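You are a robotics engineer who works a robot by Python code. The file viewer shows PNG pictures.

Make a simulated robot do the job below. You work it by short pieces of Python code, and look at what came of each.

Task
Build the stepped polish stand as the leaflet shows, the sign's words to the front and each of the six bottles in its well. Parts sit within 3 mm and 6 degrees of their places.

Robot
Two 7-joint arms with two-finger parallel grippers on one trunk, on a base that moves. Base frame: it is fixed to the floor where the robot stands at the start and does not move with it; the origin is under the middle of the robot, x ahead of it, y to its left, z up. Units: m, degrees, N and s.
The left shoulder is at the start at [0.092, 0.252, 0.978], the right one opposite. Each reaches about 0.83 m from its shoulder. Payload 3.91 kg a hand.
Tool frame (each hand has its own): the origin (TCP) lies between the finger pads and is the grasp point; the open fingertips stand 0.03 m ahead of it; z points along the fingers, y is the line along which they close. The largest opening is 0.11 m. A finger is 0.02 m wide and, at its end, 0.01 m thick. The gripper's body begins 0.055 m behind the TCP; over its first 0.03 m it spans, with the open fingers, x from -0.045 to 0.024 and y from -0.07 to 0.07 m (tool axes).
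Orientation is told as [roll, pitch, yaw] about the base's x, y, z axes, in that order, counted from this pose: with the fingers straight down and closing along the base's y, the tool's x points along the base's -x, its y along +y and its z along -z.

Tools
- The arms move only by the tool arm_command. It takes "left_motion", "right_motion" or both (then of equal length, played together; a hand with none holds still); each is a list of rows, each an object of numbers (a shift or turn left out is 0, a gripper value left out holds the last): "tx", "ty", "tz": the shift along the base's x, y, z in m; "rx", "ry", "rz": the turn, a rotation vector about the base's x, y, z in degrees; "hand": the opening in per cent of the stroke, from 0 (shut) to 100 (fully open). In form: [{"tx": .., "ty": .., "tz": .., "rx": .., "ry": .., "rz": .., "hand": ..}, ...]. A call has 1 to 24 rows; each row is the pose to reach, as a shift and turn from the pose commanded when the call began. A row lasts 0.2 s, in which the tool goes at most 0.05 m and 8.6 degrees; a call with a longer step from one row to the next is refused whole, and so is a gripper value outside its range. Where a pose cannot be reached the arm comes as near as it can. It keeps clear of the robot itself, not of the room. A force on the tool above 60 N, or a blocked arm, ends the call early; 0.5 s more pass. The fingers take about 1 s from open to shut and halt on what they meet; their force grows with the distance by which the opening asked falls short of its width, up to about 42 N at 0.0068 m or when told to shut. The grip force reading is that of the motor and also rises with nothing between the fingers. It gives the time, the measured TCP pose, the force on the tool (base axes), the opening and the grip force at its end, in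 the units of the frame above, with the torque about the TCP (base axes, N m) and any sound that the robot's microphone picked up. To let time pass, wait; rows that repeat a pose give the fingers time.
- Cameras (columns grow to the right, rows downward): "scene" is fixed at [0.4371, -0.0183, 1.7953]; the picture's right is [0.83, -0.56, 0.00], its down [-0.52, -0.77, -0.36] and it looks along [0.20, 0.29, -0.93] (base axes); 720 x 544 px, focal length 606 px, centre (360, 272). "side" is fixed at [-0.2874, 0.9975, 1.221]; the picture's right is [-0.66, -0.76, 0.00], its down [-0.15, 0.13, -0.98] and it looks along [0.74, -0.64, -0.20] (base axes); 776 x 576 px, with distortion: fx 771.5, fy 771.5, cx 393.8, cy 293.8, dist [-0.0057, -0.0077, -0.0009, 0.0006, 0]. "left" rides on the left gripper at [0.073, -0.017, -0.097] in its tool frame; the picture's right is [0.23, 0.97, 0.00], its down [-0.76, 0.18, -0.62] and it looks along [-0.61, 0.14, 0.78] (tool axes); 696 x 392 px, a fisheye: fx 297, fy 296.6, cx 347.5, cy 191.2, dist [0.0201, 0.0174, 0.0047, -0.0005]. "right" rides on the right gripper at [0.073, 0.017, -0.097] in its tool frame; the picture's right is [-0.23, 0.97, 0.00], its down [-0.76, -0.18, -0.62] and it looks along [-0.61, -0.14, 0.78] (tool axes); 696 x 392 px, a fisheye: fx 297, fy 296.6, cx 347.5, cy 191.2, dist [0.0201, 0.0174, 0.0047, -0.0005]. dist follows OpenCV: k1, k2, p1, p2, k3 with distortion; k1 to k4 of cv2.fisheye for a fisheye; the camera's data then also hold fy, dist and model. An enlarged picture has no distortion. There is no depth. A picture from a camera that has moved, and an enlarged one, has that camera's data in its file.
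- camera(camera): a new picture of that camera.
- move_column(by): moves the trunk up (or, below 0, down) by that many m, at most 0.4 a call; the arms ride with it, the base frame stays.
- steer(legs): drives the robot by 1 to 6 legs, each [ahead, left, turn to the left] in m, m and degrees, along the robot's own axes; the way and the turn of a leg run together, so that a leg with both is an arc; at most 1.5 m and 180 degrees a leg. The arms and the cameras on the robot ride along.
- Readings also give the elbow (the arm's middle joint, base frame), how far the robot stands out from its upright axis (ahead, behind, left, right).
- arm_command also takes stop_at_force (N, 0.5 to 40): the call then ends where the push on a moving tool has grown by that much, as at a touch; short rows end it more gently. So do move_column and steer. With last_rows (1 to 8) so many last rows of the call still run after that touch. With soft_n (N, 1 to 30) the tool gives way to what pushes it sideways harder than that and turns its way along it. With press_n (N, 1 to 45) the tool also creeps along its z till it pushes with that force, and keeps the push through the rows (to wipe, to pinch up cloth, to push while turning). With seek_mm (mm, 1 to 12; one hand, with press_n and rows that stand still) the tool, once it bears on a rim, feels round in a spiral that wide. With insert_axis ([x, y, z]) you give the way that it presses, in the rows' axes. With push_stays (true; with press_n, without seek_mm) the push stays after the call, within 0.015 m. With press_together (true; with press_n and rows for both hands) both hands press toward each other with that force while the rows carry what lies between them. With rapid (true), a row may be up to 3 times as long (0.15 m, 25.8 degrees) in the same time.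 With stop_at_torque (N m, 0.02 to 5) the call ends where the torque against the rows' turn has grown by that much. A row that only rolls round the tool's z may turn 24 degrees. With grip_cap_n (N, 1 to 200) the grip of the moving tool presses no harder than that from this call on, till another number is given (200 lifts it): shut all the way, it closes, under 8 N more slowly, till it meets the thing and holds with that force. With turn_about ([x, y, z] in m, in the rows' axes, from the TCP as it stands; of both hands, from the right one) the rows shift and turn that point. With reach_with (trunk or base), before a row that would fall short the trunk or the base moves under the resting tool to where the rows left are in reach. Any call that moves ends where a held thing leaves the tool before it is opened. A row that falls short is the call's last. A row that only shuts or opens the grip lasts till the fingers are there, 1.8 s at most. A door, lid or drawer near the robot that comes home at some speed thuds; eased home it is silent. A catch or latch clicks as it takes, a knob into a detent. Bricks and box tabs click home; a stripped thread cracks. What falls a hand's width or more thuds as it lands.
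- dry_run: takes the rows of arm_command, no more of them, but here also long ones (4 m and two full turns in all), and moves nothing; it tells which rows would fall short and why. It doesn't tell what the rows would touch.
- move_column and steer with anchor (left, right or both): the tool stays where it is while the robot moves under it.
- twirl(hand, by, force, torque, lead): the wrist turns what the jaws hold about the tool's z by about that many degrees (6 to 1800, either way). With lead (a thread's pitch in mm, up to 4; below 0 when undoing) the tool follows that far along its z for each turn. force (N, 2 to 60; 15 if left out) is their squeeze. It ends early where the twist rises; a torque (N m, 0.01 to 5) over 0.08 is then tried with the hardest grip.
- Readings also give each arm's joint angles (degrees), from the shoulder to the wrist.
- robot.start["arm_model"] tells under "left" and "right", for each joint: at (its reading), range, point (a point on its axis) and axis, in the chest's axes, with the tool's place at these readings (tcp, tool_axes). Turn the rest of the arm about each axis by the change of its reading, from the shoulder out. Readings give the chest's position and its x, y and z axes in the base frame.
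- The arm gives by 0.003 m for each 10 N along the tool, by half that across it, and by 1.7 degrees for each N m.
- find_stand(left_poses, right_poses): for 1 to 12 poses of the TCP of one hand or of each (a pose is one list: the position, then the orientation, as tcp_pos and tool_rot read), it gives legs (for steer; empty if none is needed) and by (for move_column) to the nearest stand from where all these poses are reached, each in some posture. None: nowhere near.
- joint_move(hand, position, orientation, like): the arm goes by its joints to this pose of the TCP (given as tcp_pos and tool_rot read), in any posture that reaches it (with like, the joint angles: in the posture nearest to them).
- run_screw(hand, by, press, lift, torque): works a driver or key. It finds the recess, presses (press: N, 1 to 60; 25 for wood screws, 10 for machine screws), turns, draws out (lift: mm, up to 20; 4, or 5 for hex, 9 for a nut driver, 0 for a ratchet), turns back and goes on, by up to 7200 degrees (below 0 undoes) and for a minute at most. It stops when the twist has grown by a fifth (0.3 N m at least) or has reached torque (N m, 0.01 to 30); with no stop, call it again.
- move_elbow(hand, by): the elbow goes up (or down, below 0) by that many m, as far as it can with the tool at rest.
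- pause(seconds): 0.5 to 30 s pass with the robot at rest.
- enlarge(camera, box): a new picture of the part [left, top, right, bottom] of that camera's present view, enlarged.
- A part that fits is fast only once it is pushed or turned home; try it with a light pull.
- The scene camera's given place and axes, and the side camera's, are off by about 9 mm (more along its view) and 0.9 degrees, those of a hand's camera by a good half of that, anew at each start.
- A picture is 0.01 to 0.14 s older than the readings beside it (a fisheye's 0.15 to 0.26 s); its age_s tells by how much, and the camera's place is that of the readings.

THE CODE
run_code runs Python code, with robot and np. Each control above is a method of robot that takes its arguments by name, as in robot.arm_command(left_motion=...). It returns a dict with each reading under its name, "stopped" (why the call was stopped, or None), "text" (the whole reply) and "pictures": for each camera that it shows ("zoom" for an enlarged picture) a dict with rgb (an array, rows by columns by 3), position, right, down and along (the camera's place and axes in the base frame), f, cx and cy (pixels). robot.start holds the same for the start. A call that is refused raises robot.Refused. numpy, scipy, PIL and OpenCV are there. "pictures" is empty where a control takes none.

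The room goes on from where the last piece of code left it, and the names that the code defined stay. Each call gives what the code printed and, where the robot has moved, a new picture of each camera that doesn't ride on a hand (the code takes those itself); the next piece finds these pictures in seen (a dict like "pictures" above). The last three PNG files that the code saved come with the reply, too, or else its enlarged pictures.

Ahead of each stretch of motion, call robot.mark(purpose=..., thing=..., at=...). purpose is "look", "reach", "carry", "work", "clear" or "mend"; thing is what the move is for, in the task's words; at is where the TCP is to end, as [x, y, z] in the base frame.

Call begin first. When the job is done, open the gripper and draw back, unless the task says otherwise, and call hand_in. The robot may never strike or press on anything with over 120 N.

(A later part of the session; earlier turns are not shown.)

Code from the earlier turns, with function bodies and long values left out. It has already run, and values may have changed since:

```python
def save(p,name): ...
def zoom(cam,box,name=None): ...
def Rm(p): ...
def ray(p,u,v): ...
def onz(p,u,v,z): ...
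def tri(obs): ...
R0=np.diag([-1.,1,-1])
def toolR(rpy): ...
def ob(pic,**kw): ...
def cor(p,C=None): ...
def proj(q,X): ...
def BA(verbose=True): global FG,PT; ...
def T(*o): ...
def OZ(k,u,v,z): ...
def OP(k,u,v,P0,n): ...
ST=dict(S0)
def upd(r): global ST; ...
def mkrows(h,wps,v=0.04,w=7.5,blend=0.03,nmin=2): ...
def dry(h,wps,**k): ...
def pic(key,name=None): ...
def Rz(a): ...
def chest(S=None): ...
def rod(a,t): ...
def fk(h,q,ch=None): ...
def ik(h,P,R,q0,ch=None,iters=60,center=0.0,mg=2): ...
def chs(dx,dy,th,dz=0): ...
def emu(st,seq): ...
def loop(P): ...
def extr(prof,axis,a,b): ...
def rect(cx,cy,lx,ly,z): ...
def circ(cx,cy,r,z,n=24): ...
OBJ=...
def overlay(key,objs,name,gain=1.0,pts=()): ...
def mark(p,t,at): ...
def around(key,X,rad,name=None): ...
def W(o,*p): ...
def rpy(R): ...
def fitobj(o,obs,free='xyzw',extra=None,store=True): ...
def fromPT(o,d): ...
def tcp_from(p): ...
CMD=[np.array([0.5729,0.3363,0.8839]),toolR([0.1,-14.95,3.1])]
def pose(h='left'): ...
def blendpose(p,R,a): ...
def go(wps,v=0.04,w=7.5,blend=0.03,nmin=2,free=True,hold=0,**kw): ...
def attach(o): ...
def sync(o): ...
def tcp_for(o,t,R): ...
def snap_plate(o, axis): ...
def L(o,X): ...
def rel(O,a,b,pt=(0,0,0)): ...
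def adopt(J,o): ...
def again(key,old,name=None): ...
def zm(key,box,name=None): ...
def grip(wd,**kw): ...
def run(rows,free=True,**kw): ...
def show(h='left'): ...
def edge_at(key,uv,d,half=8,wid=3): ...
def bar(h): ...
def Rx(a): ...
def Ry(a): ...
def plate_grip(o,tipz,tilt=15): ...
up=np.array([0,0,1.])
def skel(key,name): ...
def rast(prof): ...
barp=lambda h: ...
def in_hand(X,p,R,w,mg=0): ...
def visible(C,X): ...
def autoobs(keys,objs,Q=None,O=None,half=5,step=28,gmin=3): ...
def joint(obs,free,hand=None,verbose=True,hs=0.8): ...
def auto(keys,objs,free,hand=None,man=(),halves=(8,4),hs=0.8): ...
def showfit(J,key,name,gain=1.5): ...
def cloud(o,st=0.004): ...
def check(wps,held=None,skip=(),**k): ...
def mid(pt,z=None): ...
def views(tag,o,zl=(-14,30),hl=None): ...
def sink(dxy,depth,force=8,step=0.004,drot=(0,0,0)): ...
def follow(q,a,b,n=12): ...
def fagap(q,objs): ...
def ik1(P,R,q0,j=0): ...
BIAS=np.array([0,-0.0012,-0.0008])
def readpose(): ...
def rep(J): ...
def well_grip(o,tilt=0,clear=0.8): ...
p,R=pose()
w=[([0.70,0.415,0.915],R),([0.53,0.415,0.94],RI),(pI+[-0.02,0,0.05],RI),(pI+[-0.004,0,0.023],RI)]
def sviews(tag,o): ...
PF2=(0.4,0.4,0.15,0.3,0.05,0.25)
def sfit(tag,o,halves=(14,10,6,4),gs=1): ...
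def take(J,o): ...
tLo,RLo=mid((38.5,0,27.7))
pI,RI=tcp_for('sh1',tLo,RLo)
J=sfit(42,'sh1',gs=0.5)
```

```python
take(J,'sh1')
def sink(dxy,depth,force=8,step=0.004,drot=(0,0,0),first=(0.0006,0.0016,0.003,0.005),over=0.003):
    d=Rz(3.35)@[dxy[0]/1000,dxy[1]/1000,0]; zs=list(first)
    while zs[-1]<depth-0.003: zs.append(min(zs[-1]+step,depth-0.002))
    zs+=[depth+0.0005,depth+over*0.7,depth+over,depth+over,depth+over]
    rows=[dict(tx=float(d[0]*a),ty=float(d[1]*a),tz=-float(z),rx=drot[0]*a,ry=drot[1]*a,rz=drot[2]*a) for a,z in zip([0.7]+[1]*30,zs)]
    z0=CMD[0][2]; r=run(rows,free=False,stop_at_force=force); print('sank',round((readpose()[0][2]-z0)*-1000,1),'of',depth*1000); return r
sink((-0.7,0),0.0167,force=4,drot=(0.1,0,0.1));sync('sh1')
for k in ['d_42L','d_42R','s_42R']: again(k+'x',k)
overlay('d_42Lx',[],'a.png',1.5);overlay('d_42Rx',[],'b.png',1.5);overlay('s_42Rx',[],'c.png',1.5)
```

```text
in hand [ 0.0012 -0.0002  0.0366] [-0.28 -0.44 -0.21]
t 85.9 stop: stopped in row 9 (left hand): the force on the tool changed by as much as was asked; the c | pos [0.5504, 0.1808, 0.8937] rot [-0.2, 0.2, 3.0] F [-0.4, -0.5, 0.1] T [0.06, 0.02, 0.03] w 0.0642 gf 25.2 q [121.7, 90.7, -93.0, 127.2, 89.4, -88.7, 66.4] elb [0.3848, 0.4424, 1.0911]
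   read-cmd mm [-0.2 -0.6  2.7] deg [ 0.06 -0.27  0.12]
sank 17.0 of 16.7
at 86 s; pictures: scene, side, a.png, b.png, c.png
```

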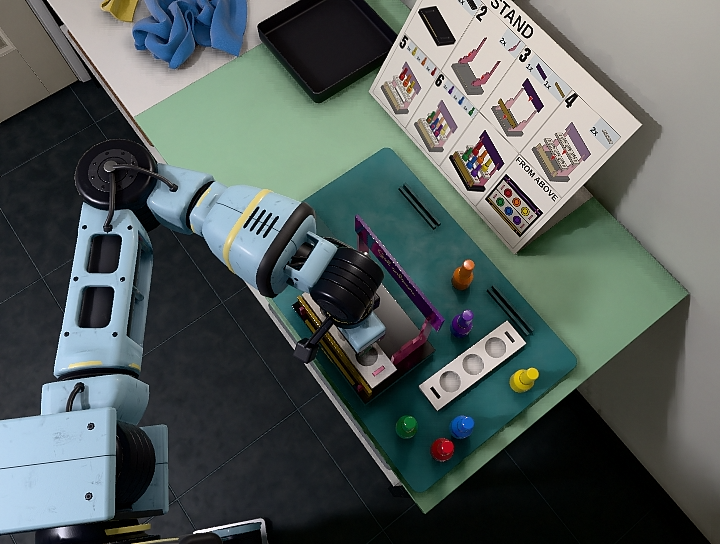

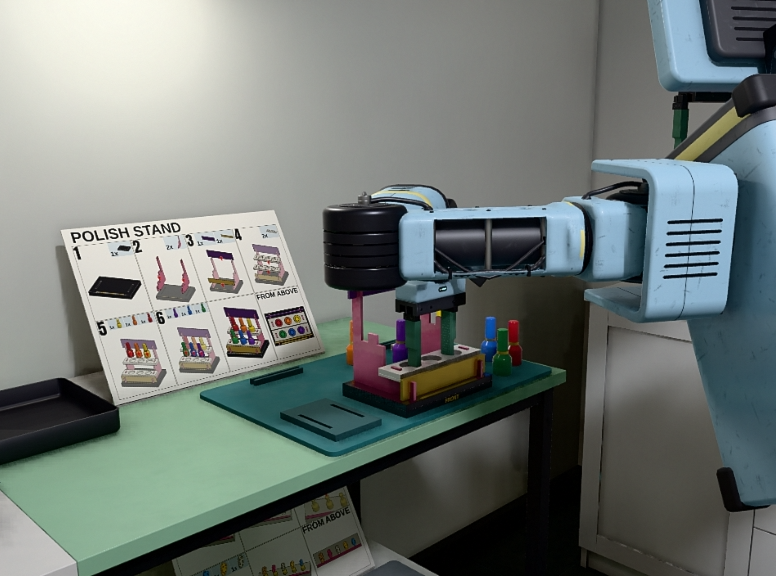

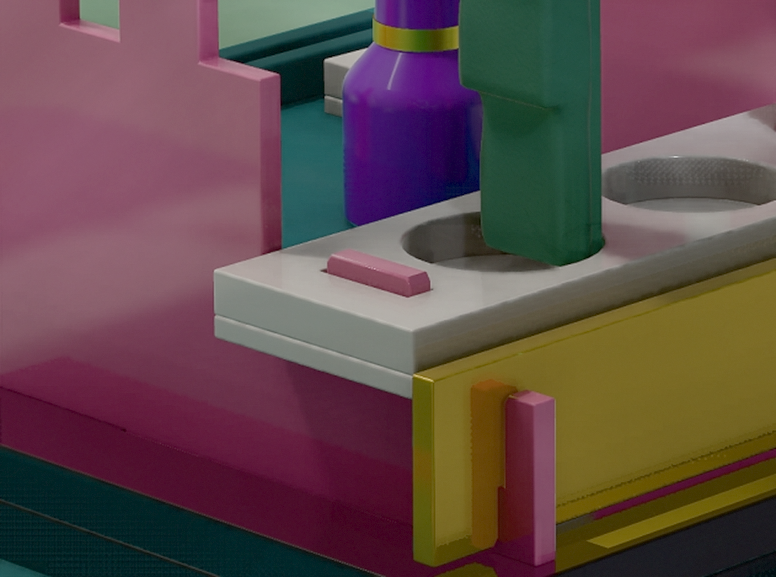

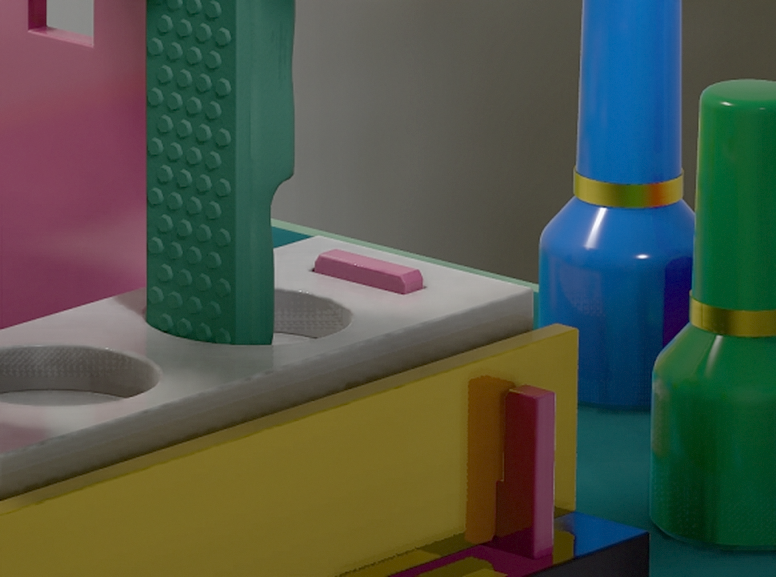

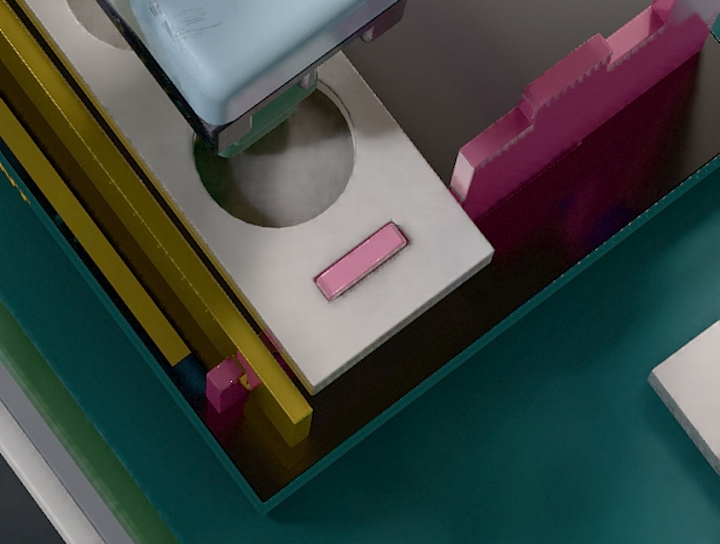

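```python
p,R=pose()
mark('clear','lower shelf',p+0.06*up)
grip(0.079)
OBJ['sh1']=('shelf',tLo,RLo)
m,t,Rr=OBJ['sh2']
if rpy(Rr)[2]<0: OBJ['sh2']=(m,t,Rr@Rz(180))
g2,Rg2=well_grip('sh2',11,0.3);print(g2,Rg2[:,2])
tUp,RUp=mid((89.4,0,69));pU,RU=well_grip(('shelf',tUp,RUp),11,0.3)
for q1 in (125,135,145,155,162,168):
    q,e=ik1(g2,Rg2,[q1,45,-110,100,120,-70,140]);q2,e2=follow(q,(g2,Rg2),(g2+0.12*up,Rg2));q3,e3=follow(q2,(g2+0.12*up,Rg2),(pU+[-0.08,-0.1,0.05],RU));q3,e3=follow(q3,(pU+[-0.08,-0.1,0.05],RU),(pU,RU))
    print(q1,np.round(q),round(e,4),fk('left',q)[2][3],fagap(q,['sign','A','B']),'| up',np.round(q2),'| place',np.round(q3),round(e3,4),fk('left',q3)[2][3])
w=[(p+0.08*up,R),([0.56,0.02,1.0],Rz(-40)@Rg2),(g2+0.14*up,Rg2),(g2,Rg2)]
check(w,blend=0.05)
```

```text
t 86.4 stop:  | pos [0.5505, 0.181, 0.8943] rot [-0.2, 0.2, 3.0] F [-0.1, 0.1, -0.6] T [0.0, 0.01, 0.02] w 0.0793 gf 0.1 q [121.6, 90.6, -92.9, 126.9, 89.4, -88.7, 66.2] elb [0.386, 0.4394, 1.0928]
    {'left_mean force': [-0.38, -0.33, 0.44]}
[0.6916 0.0298 0.8436] [-0.0075  0.1907 -0.9816]
125 [ 125.   48. -108.   85.   90.  -86.  157.] 0.0 [0.5335 0.2474 1.1041] -21 | up [ 136.   48. -104.   86.   96.  -98.  155.] | place [ 139.   90. -104.  125.   83.  -90.   65.] 0.0 [0.3912 0.4387 1.0967]
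135 [ 135.   44. -124.   85.   99.  -77.  156.] 0.0 [0.5337 0.2332 1.1419] -8 | up [ 147.   45. -121.   86.  104.  -90.  153.] | place [ 157.   89. -122.  125.   83.  -89.   65.] 0.0 [0.3911 0.4387 1.0976]
145 [ 145.   37. -143.   85.  111.  -66.  153.] 0.0 [0.5294 0.2028 1.1874] 9 | up [ 158.   38. -141.   86.  117.  -79.  149.] | place [ 168.   89. -133.  125.   83.  -89.   65.] 0.0 [0.391  0.4387 1.0984]
155 [ 155.   11. -180.   86.  156.  -44.  128.] 0.003 [0.4955 0.0828 1.2541] 48 | up [ 159.   36. -145.   86.  120.  -77.  148.] | place [ 168.   89. -133.  125.   83.  -89.   65.] 0.0 [0.391  0.4387 1.0984]
162 [ 160.   12. -180.   93.  153.  -41.  131.] 0.0347 [0.483  0.0981 1.2799] 38 | up [ 159.   36. -145.   86.  120.  -77.  148.] | place [ 168.   89. -133.  125.   83.  -89.   65.] 0.0 [0.391  0.4387 1.0984]
168 [ 165.   14. -180.   99.  149.  -39.  134.] 0.0622 [0.4712 0.1142 1.2999] 33 | up [ 159.   36. -145.   86.  120.  -77.  148.] | place [ 168.   89. -133.  125.   83.  -89.   65.] 0.0 [0.391  0.4387 1.0984]
20 rows; hand gap {'A': (20, 0), 'B': (20, 0), 'rail': (20, 0), 'sh1': (4, 0), 'sh2': (4, 19), 'blue': (20, 19), 'yellow': (20, 19)} | forearm gap {'sign': (-32, 19), 'A': (29, 19), 'B': (-8, 19)} | held gap {} | q end [117.  49. -95.  85.  84. -92. 156.] 0 elb [0.5316 0.2529 1.0752]
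at 86 s; pictures: scene, side
```

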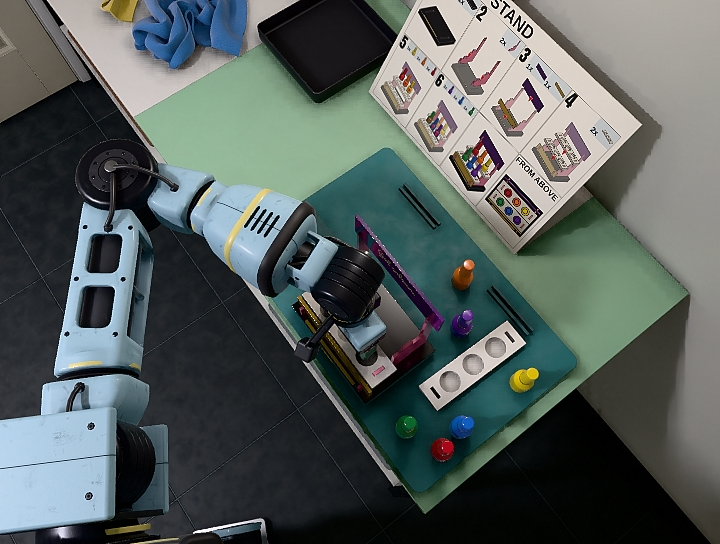

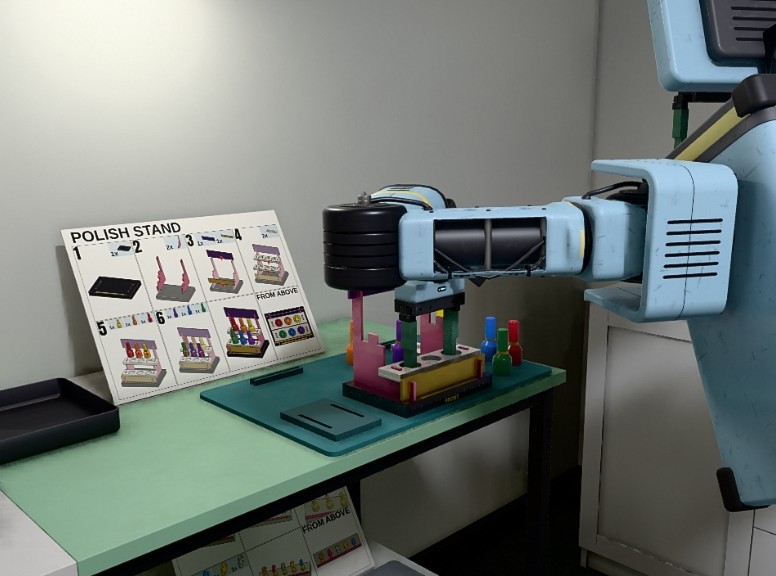

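```python
def chest_at(by,dx=0,dy=0,hd=-26.83):
    b=0.12+by; fw=0.0759-0.183*b; z=0.9888+0.935*b; pit=36.95-55*b
    return (np.array([0.0357+dx,-0.0346+dy,0])+Rz(hd)@[fw,0,z],Rz(hd)@Ry(pit))
print(chest_at(0),chest())
_chest=chest;CH=[None]
def chest(S=None): return CH[0] or _chest(S)
p,R=pose()
for by,dx,dy in [(0.15,0,0),(0.15,0.05,-0.1),(0.15,0.1,-0.15)]:
    CH[0]=chest_at(by,dx,dy);print(by,dx,dy)
    q0,e=ik('left',p+(by+0.03)*up,R,ST['left_joint angles'])
    qn,e=follow(q0,(p+(by+0.03)*up,R),(g2+0.22*up,Rg2));qn,e=follow(qn,(g2+0.22*up,Rg2),(g2,Rg2));print('  natural',np.round(qn),fagap(qn,['sign','A','B']))
    for q3 in (-110,-125,-135,-143):
        q,e=ik1(g2,Rg2,[115,45,q3,90,110,-60,150],j=2);q2,e2=follow(q,(g2,Rg2),(g2+0.12*up,Rg2));qq,e3=follow(q2,(g2+0.12*up,Rg2),(pU+[-0.08,-0.1,0.05],RU));qq,e3=follow(qq,(pU+[-0.08,-0.1,0.05],RU),(pU,RU))
        out=[]
        for b in ['orange','purple','yellow']:
            P=OBJ[b][1]+0.088*up;Rv=toolR([0,0,0]);qb,eb=follow(qq,(pU+0.15*up,RU),(P+0.2*up,Rv));qb,eb=follow(qb,(P+0.2*up,Rv),(P,Rv));out.append((fagap(qb,['sign']),round(qb[3])))
        print('  ',np.round(q),round(e,4),fk('left',q)[2][3],fagap(q,['sign','A','B']),'| place',np.round(qq),round(e3,4),fk('left',qq)[2][3],out)
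CH[0]=None
```

```text
(array([ 0.0838, -0.0589,  1.101 ]), array([[ 0.7701,  0.4513,  0.4509],
       [-0.3895,  0.8923, -0.2281],
       [-0.5053,  0.    ,  0.863 ]])) (array([ 0.083 , -0.0605,  1.1032]), array([[ 0.7706,  0.4514,  0.4499],
       [-0.3898,  0.8923, -0.2276],
       [-0.5041,  0.    ,  0.8636]]))
0.15 0 0
  natural [  97.   38. -102.   65.   82.  -75.  150.] -5
   [ 101.   37. -110.   65.   87.  -72.  151.] 0.0 [0.516  0.2038 1.171 ] 0 | place [ 119.   81. -119.  117.   70.  -66.   71.] 0.0 [0.4051 0.4252 1.2286] [(56, 56), (43, 74), (56, 52)]
   [ 109.   34. -125.   65.   98.  -65.  150.] 0.0 [0.5214 0.1873 1.1986] 11 | place [ 137.   79. -139.  117.   71.  -62.   73.] 0.0 [0.4112 0.4197 1.2478] [(64, 56), (43, 74), (68, 52)]
   [ 113.   31. -135.   65.  106.  -60.  149.] 0.0 [0.5233 0.1722 1.2161] 19 | place [ 144.   77. -147.  117.   72.  -60.   73.] 0.0001 [0.4149 0.4154 1.2594] [(67, 56), (43, 74), (72, 52)]
   [ 116.   28. -143.   65.  113.  -56.  148.] 0.0 [0.5235 0.1576 1.2293] 26 | place [ 144.   77. -147.  117.   72.  -60.   73.] 0.0001 [0.4149 0.4154 1.2594] [(67, 56), (43, 74), (72, 52)]
0.15 0.05 -0.1
  natural [  97.   57. -104.   88.   77.  -73.  155.] -1
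   [ 101.   56. -110.   88.   79.  -71.  155.] 0.0 [0.5378 0.212  1.1835] 2 | place [ 114.  102. -114.  124.   68.  -66.   57.] 0.0 [0.3502 0.385  1.2205] [(55, 72), (43, 90), (55, 80)]
   [ 111.   53. -125.   88.   85.  -64.  156.] 0.0 [0.5477 0.1972 1.2111] 13 | place [ 132.  105. -128.  124.   66.  -71.   55.] 0.0 [0.3406 0.386  1.1947] [(62, 72), (43, 90), (69, 80)]
   [ 117.   50. -135.   88.   90.  -59.  157.] 0.0 [0.5541 0.1829 1.2306] 21 | place [ 146.  109. -138.  124.   64.  -76.   52.] 0.0 [0.3309 0.384  1.1655] [(67, 72), (43, 90), (76, 80)]
   [ 121.   47. -143.   88.   95.  -54.  156.] 0.0 [0.5588 0.168  1.2467] 28 | place [ 151.  111. -141.  124.   63.  -78.   51.] 0.0 [0.3273 0.3823 1.1537] [(68, 72), (43, 90), (78, 80)]
0.15 0.1 -0.15
  natural [  97.   68. -107.  101.   72.  -71.  159.] 2
   [  99.   68. -110.  101.   73.  -70.  159.] 0.0 [0.5545 0.2188 1.1896] 4 | place [ 107.  115. -110.  129.   67.  -62.   49.] 0.0 [0.3286 0.3518 1.2347] [(56, 84), (43, 101), (50, 96)]
   [ 111.   65. -125.  101.   77.  -65.  161.] 0.0 [0.5651 0.2077 1.2121] 12 | place [ 123.  118. -120.  129.   65.  -70.   46.] 0.0 [0.312  0.351  1.1944] [(60, 84), (43, 101), (61, 96)]
   [ 118.   63. -135.  101.   79.  -61.  162.] 0.0 [0.573  0.1969 1.2291] 19 | place [ 133.  122. -125.  129.   63.  -76.   43.] 0.0 [0.3013 0.3461 1.1621] [(62, 84), (43, 101), (69, 96)]
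   [ 123.   60. -143.  101.   82.  -57.  162.] 0.0 [0.5799 0.185  1.2443] 25 | place [ 141.  125. -129.  129.   62.  -81.   40.] 0.0 [0.2937 0.3387 1.1337] [(64, 84), (43, 101), (74, 96)]
at 86 s; pictures: none, as the robot has not moved
```

```python
p,R=pose()
mark('clear','lower shelf',p+0.14*up)
r=upd(robot.move_column(by=0.14));show();print(ST['chest position'],ST['trunk travel left (down, up)'])
CMD[0],CMD[1]=readpose()
p,R=pose()
w=[([0.575,0.02,1.05],Rz(-35)@Rg2,0.08),(g2+0.15*up,Rg2,0.08)]
check(w,blend=0.07);dry('left',w+[(g2,Rg2)])
```

```text
t 88.9 stop:  | pos [0.5504, 0.1798, 1.0331] rot [-0.3, 0.2, 3.0] F [0.1, 0.8, -0.7] T [0.02, 0.03, 0.0] w 0.0793 gf 0.1 q [65.7, 80.4, -54.8, 117.0, 85.3, -92.3, 64.5] elb [0.3787, 0.4387, 1.2123]
[0.0338, -0.0359, 1.2486] [-0.497, 0.017]
14 rows; hand gap {} | forearm gap {} | held gap {} | q end [  79.   37.  -59.   68.   60. -107.  143.] 0 elb [0.4831 0.218  1.1496]
every row is in reach
at 89 s; pictures: scene, side
```

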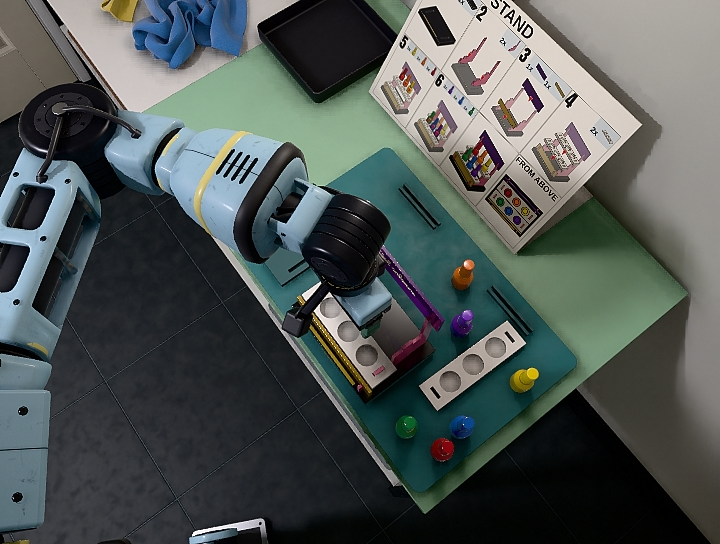

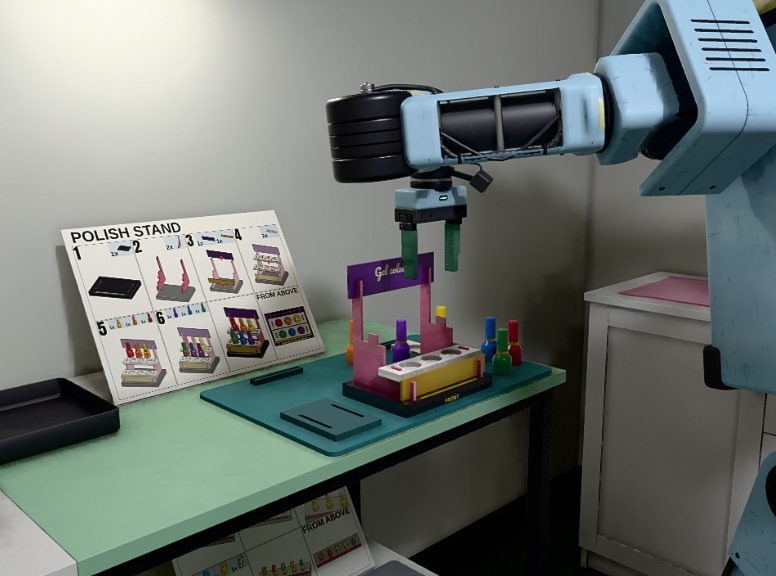

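```python
XS=np.r_[W('A',(0,0,-10),(134,20,190),(134,20,-20)),W('B',(0,-20,-10),(134,-20,190))]
around('d_43',XS,6);around('s_43',XS,8);ks=['d_43','s_43']+views(43,'sign',zl=(-25,50),hl=[130,0,580,200])
J=auto(ks,['base','A','B','rail','sh1','sh2','sign'],{'A':(0.4,0.4,0.2,1,0.1,0.3),'B':(0.4,0.4,0.2,1,0.1,0.3),'base':(0.3,0.3,0.05,.01,.01,0.1),'rail':(0.5,0.5,0.7,0.3,1,0.3),'sign':(1,1,1,0.5,2,0.4),'sh1':(0.5,0.5,0.7,0.3,0.5,0.3)},halves=(10,6,4),hs=1.5)
rep(J)
for n in ['rail','sh1']: print(n,rel(J['O'],n,'base'))
for n in ['A','B','rail','sh1','sign','base']: OBJ[n]=J['O'][n]
showfit(J,'d_43','a.png')
qg,e=ik1(g2,Rg2,[110,30,-141,65,110,-60,150],j=2);print(np.round(qg),e,fk('left',qg)[2][3],fagap(qg,['sign','A','B']))
qt,e=follow(qg,(g2,Rg2),(g2+0.15*up,Rg2));print(np.round(qt))
def jpath(qa,qb):
    X=np.concatenate([cloud(o) for o in ['sign','A','B']])
    for f in np.linspace(0,1,8):
        q=qa+f*(qb-qa);pp,RR,_,_=fk('left',q);print('   ',pp,np.round(RR[:,2],2),fagap(q,['sign']),next((mg for mg in range(0,60,4) if in_hand(X,pp,RR,0.08,mg).any()),60))
jpath(np.array(ST['left_joint angles']),qt)
p,R=pose();Pm=np.array([0.56,0.0,1.04]);Rmid=Rz(-50)@Rg2
qm,e=follow(ST['left_joint angles'],(p,R),(Pm,Rmid));print(np.round(qm));jpath(qm,qt)
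```

```text
hand [-1.04  1.25 -1.92  0.48  0.19 -0.08] fixed cams [-0.27 -0.09 -0.34 -0.06] cost 220.9
  A [-0.21  0.13  0.16 -0.15 -0.02  0.15] sd [0.33 0.29 0.2  0.17 0.1  0.19]
  B [-0.1  -0.06 -0.02  0.11  0.05 -0.17] sd [0.24 0.19 0.15 0.07 0.08 0.14]
  base [ 0.19 -0.11 -0.   -0.    0.    0.01] sd [0.23 0.24 0.05 0.01 0.01 0.09]
  rail [-4.65  1.33 -0.5  -0.84 16.21 -0.3 ] sd [0.37 0.56 0.29 0.23 0.84 0.21]
  sign [ 0.7  -0.65 -0.5   0.06  0.18 -0.3 ] sd [0.21 0.16 0.14 0.06 0.13 0.06]
  sh1 [-0.89  0.44  1.09  0.14 -0.12  0.66] sd [0.31 0.33 0.2  0.14 0.31 0.21]
   d_43/base:37@0.28 d_43/A:45@0.34 d_43/B:45@0.36 d_43/rail:31@0.85 d_43/sh1:47@0.21 d_43/sh2:4@0.22 d_43/sign:38@0.28 s_43/base:37@0.57 s_43/A:4@1.33 s_43/B:18@0.36 s_43/rail:34@0.95 s_43/sh1:29@0.82 s_43/sh2:34@0.25 s_43/sign:19@0.11 d_43L/A:25@0.84 d_43L/sign:46@0.95 d_43R/B:28@0.58 d_43R/sign:30@0.30 s_43R/base:3@0.24 s_43R/B:36@0.87 s_43R/sign:23@0.36 l_43/base:27@0.33 l_43/A:15@0.07 l_43/B:10@0.37 l_43/rail:26@0.66 l_43/sh1:31@0.48 l_43/sh2:14@0.32 l_43/sign:7@0.26
A (array([124.83,  -0.48, 136.45]), array([-0.1 ,  0.19, -0.15])) (array([ 57.66,  76.78, 147.42]), array([ 0.16, -0.01, -0.1 ]))
B (array([124.87,  -0.38, 136.26]), array([-0.08,  0.23,  0.08])) (array([ 56.94, -77.32, 147.44]), array([ 0.14, -0.05, -0.33]))
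sign (array([ 57.95,  -0.67, 136.98]), array([ 0.06,  0.18, -0.25]))
rail (array([-61.24,   1.86,   2.02]), array([-0.97, 16.42, -0.68]))
sh1 (array([-29.1 ,   0.77,  29.25]), array([ 0.14, -0.12,  0.39]))
[ 100.   24. -141.   53.  117.  -58.  141.] 2.0463531430455406e-07 [0.4958 0.145  1.2132] 24
[ 120.   30. -142.   68.  117.  -69.  144.]
    [0.5497 0.1788 1.0325] [-0. -0. -1.] 165 60
    [0.5508 0.1349 0.9986] [-0.13 -0.07 -0.99] 123 40
    [0.552 0.094 0.972] [-0.23 -0.09 -0.97] 89 20
    [0.557  0.0606 0.9523] [-0.29 -0.06 -0.96] 65 16
    [0.5706 0.0376 0.9403] [-0.3  -0.02 -0.95] 60 16
    [0.5969 0.0257 0.939 ] [-0.26  0.05 -0.97] 72 20
    [0.6379 0.024  0.9543] [-0.16  0.12 -0.98] 98 24
    [0.6916 0.0298 0.9936] [-0.01  0.19 -0.98] 140 44
[  76.   45.  -60.  109.   67. -112.  123.]
    [0.56 0.   1.04] [ 0.14  0.13 -0.98] 109 60
    [ 0.5522 -0.0216  1.0145] [ 0.04  0.15 -0.99] 116 60
    [ 0.5496 -0.033   0.9921] [-0.04  0.18 -0.98] 129 60
    [ 0.5555 -0.0352  0.9743] [-0.1   0.2  -0.97] 125 60
    [ 0.5722 -0.0293  0.9627] [-0.14  0.22 -0.97] 121 60
    [ 0.6009 -0.0162  0.9598] [-0.14  0.22 -0.97] 119 60
    [0.6413 0.0035 0.9688] [-0.1   0.21 -0.97] 127 48
    [0.6916 0.0298 0.9936] [-0.01  0.19 -0.98] 140 44
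at 89 s; pictures: a.png
```

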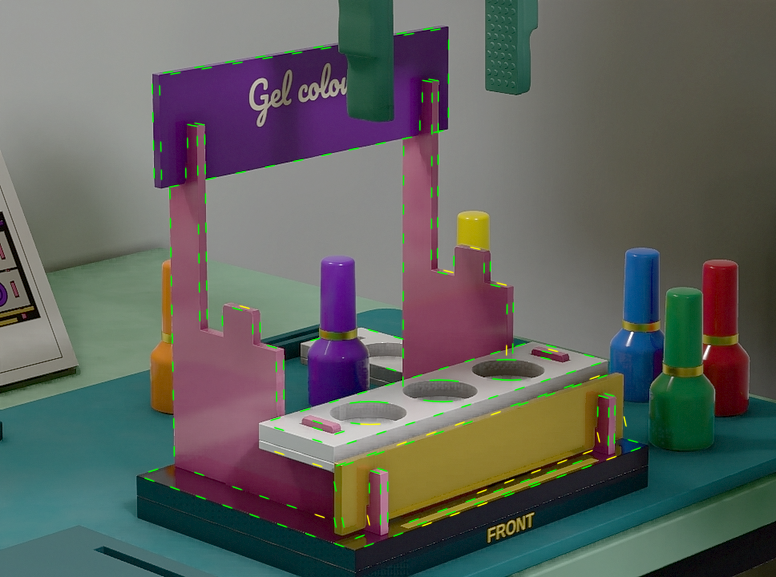

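```python
OBJ['rail']=('rail',*mid((9.9,0,1.6)));OBJ['sh1']=('shelf',tLo,RLo)
mark('reach','upper shelf',g2)
go([(Pm,Rmid,0.08)])
def jm(P,R,q):
    r=upd(robot.joint_move(hand='left',position=[float(x) for x in P],orientation=[float(x) for x in rpy(R@R0)],like=[float(x) for x in q]));show()
    CMD[0],CMD[1]=np.array(P)+BIAS,R.copy();print(readpose()[0]-CMD[0])
qt2,e=ik1(g2+0.15*up,Rg2,[121,29,-145,68,119,-68,144],j=2)
jm(g2+0.15*up,Rg2,qt2)
check([(g2,Rg2)]);print(ST['chest position'])
```

```text
t 91.0 stop:  | pos [0.5584, 0.003, 1.0426] rot [0.1, -11.3, 42.5] F [-0.5, 0.2, -0.2] T [-0.02, 0.07, 0.01] w 0.0793 gf 0.1 q [86.3, 48.3, -73.4, 109.5, 73.1, -105.1, 126.7] elb [0.4787, 0.2769, 1.1866]
   read-cmd mm [-1.4  1.   1.7] deg [ 0.26 -0.14  0.2 ]
t 93.9 stop:  | pos [0.6918, 0.0295, 0.9931] rot [-0.2, -11.0, 92.3] F [-0.6, -0.2, 0.1] T [-0.01, -0.01, 0.03] w 0.0793 gf 0.0 q [119.3, 30.1, -140.4, 67.9, 116.3, -69.5, 144.0] elb [0.4916, 0.184, 1.3164]
[ 0.0001 -0.0002  0.0002]
6 rows; hand gap {'sh2': (4, 5), 'blue': (20, 5), 'yellow': (20, 5)} | forearm gap {'sign': (23, 5)} | held gap {} | q end [  99.   24. -140.   53.  116.  -59.  141.] 0 elb [0.4954 0.147  1.2111]
[0.0335, -0.0346, 1.2484]
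at 94 s; pictures: scene, side
```

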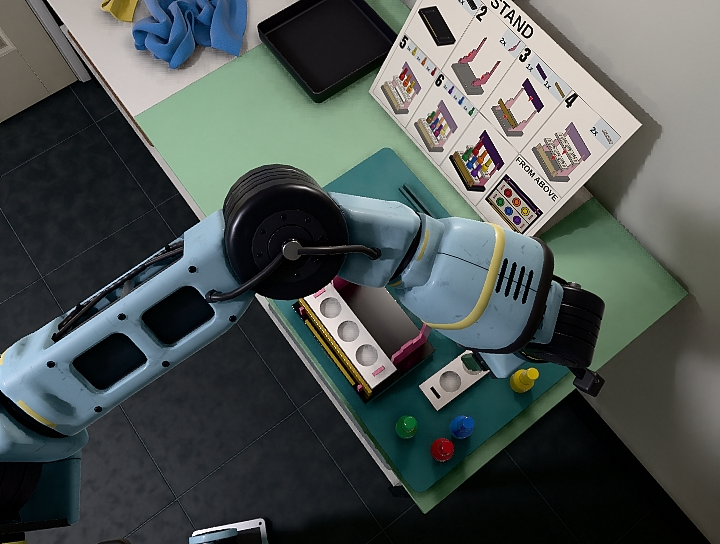

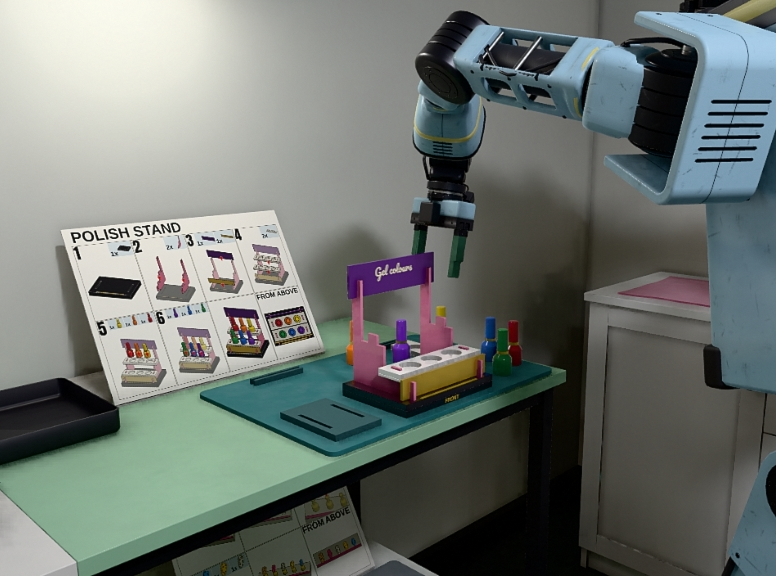

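```python
go([(g2+0.024*up,Rg2,0.079)],v=0.03,hold=1)
print('gap',fagap(ST['left_joint angles'],['sign']));check([(g2,Rg2)])
zm('l_44',[130,0,580,260]);around('d_44',np.r_[cloud('sh2'),cloud('sign')],25);around('s_44',cloud('sh2'),30)
J=auto(['l_44','s_44'],['sh2','base','B'],{'sh2':(0.3,0.3,0.1,0.02,0.02,0.2)},halves=(12,8,4),hs=1.5)
showfit(J,'l_44','a.png');overlay('d_44',[],'b.png',1.4)
print((J['p']-g2)*1000)
```

```text
t 95.4 stop:  | pos [0.693, 0.0297, 0.867] rot [-0.2, -11.0, 92.2] F [-0.1, 0.4, 0.5] T [-0.02, -0.03, 0.0] w 0.0793 gf 0.0 q [97.8, 29.8, -125.2, 56.2, 102.2, -66.6, 144.4] elb [0.4946, 0.1735, 1.2065]
   read-cmd mm [ 1.4 -0.5 -0.7] deg [ 0.02 -0.17 -0.13]
gap 31
2 rows; hand gap {'sh2': (4, 1), 'blue': (20, 1), 'yellow': (20, 1)} | forearm gap {'B': (41, 1), 'sign': (13, 1)} | held gap {} | q end [  95.   28. -125.   53.  102.  -65.  143.] 0 elb [0.4941 0.1662 1.1913]
hand [-0.41  2.57  0.9   0.06 -0.02  0.02] fixed cams [0.   0.   0.09 0.02] cost 11.6
  sh2 [ 0.08  0.11  0.01  0.   -0.   -0.05] sd [0.26 0.28 0.1  0.02 0.02 0.16]
   l_44/sh2:57@0.29 l_44/base:4@0.34 l_44/B:3@0.28 s_44/sh2:20@0.15 s_44/base:2@2.83 s_44/B:2@0.74
[ 0.005   2.4116 24.6838]
at 95 s; pictures: scene, side, a.png, b.png
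```

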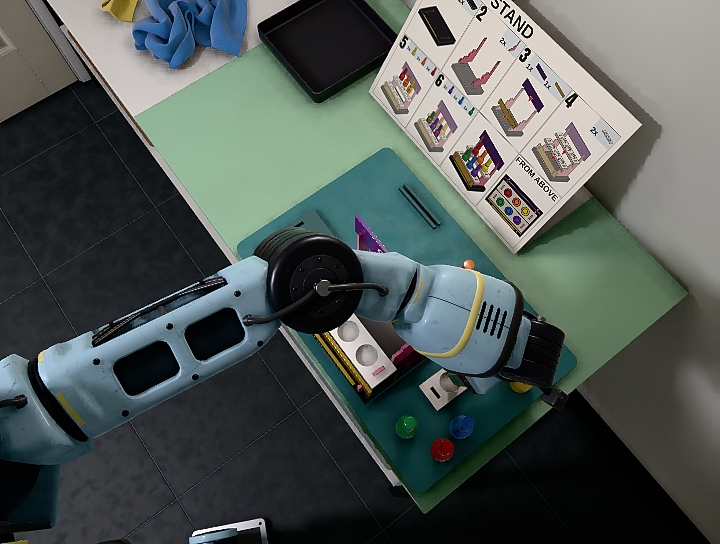

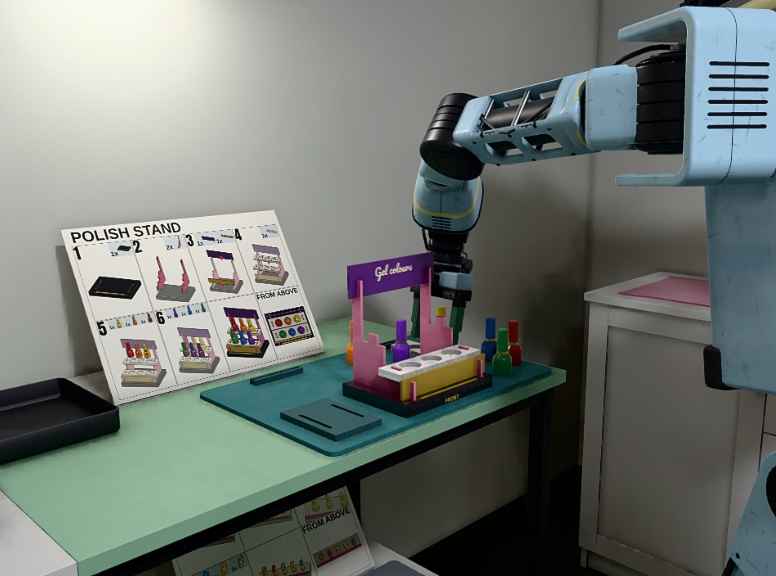

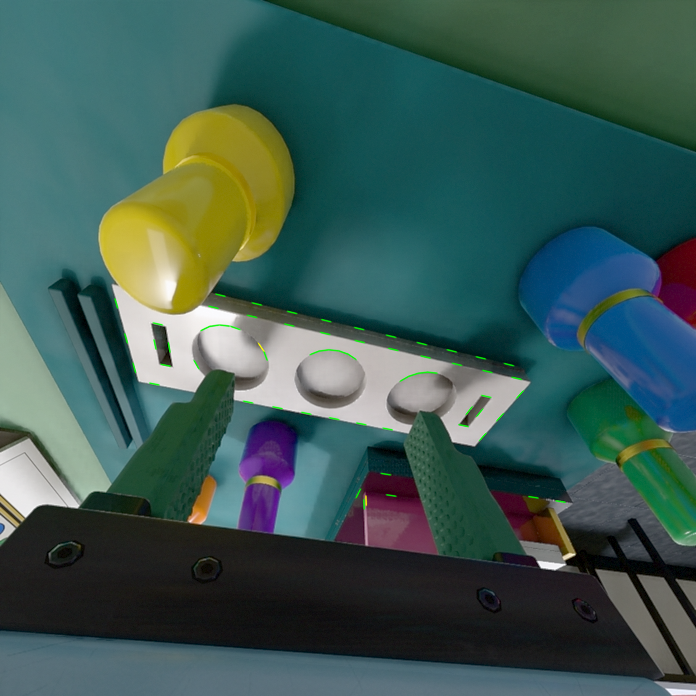

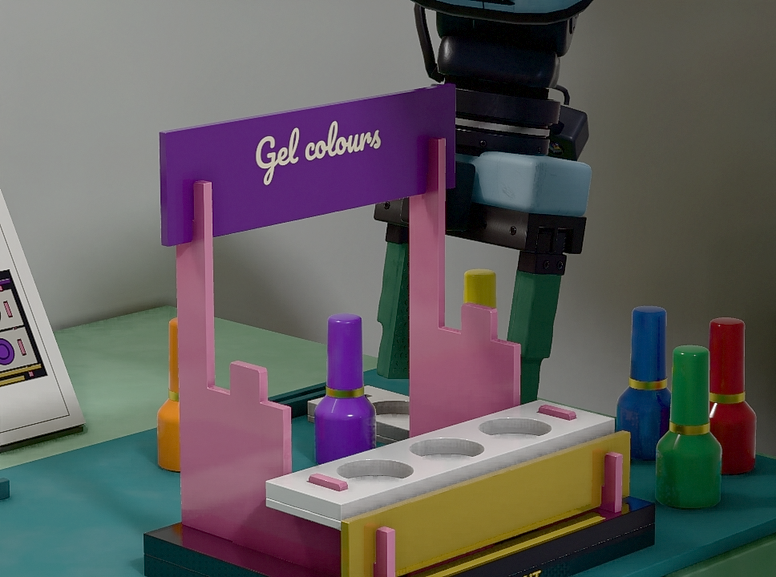

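```python
OBJ['sh2']=J['O']['sh2'];CMD[0],CMD[1]=J['p']+[0.0003,-0.0012,-0.0005],J['R']
BIAS=np.array([0,-0.0004,-0.0005])
g2,Rg2=well_grip('sh2',11,0.0)
go([(g2+0.005*up,Rg2),(g2-0.0008*up,Rg2)],v=0.005,hold=2,stop_at_force=3,free=False)
print('gap',fagap(ST['left_joint angles'],['sign']))
zm('l_45',[130,0,580,260]);around('s_45',cloud('sh2'),30)
CMD[0][2]=readpose()[0][2]
J=auto(['l_45','s_45'],['sh2','base','B'],{'sh2':(0.5,0.5,0.1,0.02,0.02,0.3)},halves=(12,8,4),hs=1.5)
print((J['p']-g2)*1000)
zm('l_45b',[200,80,480,200]);overlay('l_45b',[],'a.png',1.3)
zm('d_45',[380,200,510,300],'b.png')
```

```text
t 97.4 stop:  | pos [0.6907, 0.029, 0.8435] rot [-0.2, -11.0, 92.2] F [0.7, 0.4, 0.0] T [-0.01, 0.02, 0.01] w 0.0793 gf 0.0 q [94.6, 28.3, -124.6, 53.2, 101.7, -65.1, 143.7] elb [0.4914, 0.1672, 1.1908]
    {'left_mean force': [-0.01, -0.28, 0.38]}
   read-cmd mm [-0.3 -0.8  1.5] deg [ 0.07 -0.2  -0.07]
gap 13
hand [-1.55  1.1  -0.4  -0.04 -0.02 -0.04] fixed cams [0.   0.   1.03 0.41] cost 13.8
  sh2 [ 0.53 -0.26  0.01 -0.   -0.   -0.13] sd [0.64 0.59 0.1  0.02 0.02 0.23]
   l_45/sh2:61@0.25 l_45/base:3@0.29 l_45/B:1@0.13 s_45/sh2:11@0.99 s_45/base:3@1.70
[-1.5486  1.0952  0.2794]
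at 97 s; pictures: scene, side, a.png, b.png
```

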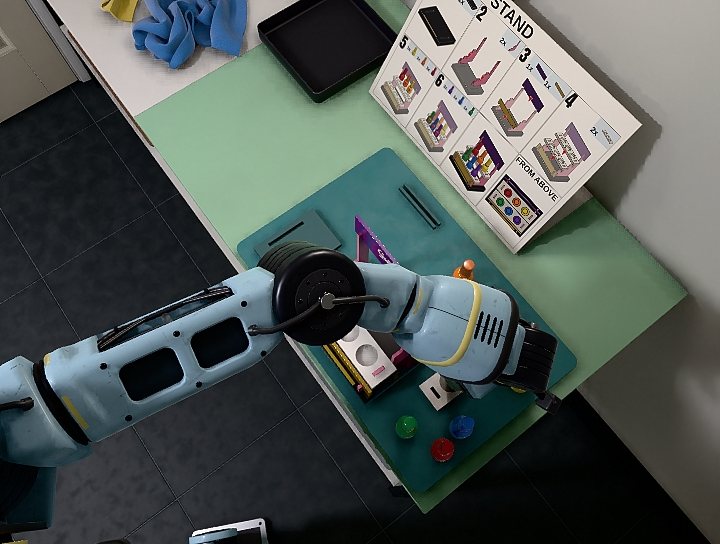

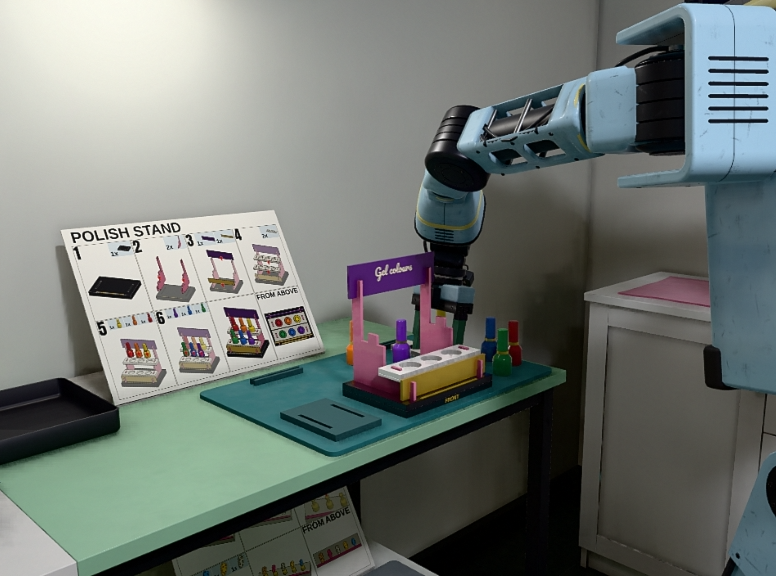

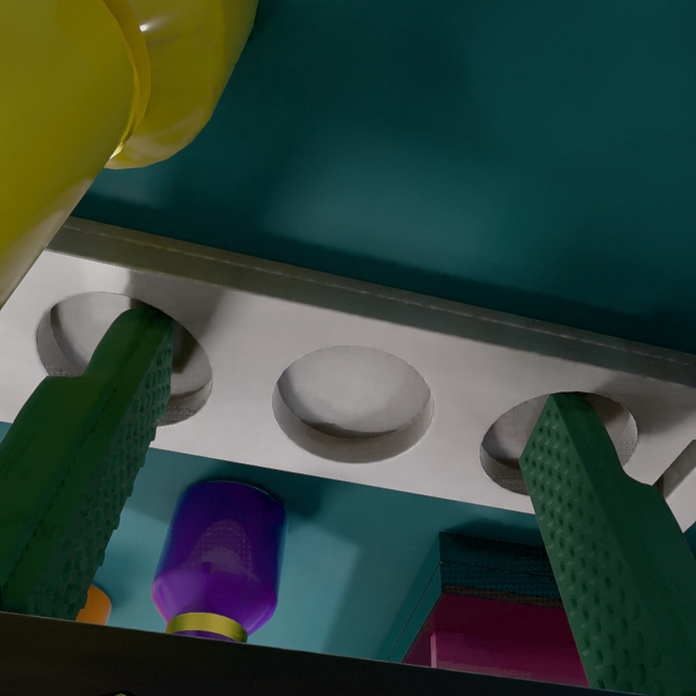

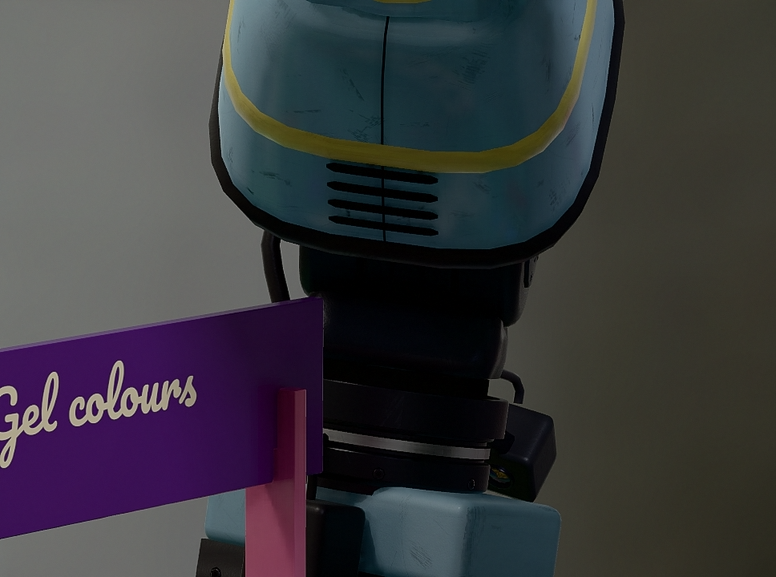

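```python
CMD[0],CMD[1]=J['p']+[0,0,-0.0005],J['R']
run([{'tz':-0.0008,'tx':0.001},{'tz':-0.0008,'tx':0.001,'hand':0}],free=False,grip_cap_n=26)
zm('l_46',[130,0,580,260]);around('s_46',cloud('sh2'),30);zm('l_46b',[200,80,480,200]);around('d_46',cloud('sh2'),20)
J=auto(['l_46','l_46b','s_46','d_46'],['sh2','base','B'],{'sh2':(1.5,1.5,0.7,0.4,2,0.6)},halves=(16,10,6,4),hs=1.0)
showfit(J,'l_46','a.png');showfit(J,'l_46b','b.png');showfit(J,'s_46','c.png')
```

```text
t 98.7 stop:  | pos [0.6933, 0.0292, 0.8437] rot [-0.2, -10.9, 92.2] F [-0.3, 0.5, 0.3] T [-0.04, 0.0, 0.03] w 0.0651 gf 23.9 q [94.3, 28.2, -124.3, 52.5, 101.9, -65.2, 143.2] elb [0.4935, 0.1657, 1.1886]
   read-cmd mm [ 2.1 -2.5  0.5] deg [-0.05 -0.15 -0.08]
hand [-0.23  0.88  1.25  0.06 -0.06  0.02] fixed cams [-0.15  0.06  1.7   0.83] cost 55.1
  sh2 [ 0.56  0.34  0.53 -0.   -0.85 -0.01] sd [0.47 0.43 0.26 0.19 0.35 0.21]
   l_46/sh2:59@0.18 l_46/base:4@1.01 l_46b/sh2:73@0.48 l_46b/base:3@1.67 s_46/sh2:12@0.62 s_46/base:3@0.62 d_46/sh2:13@0.49 d_46/base:48@0.28 d_46/B:51@0.53
at 99 s; pictures: scene, side, a.png, b.png, c.png
```

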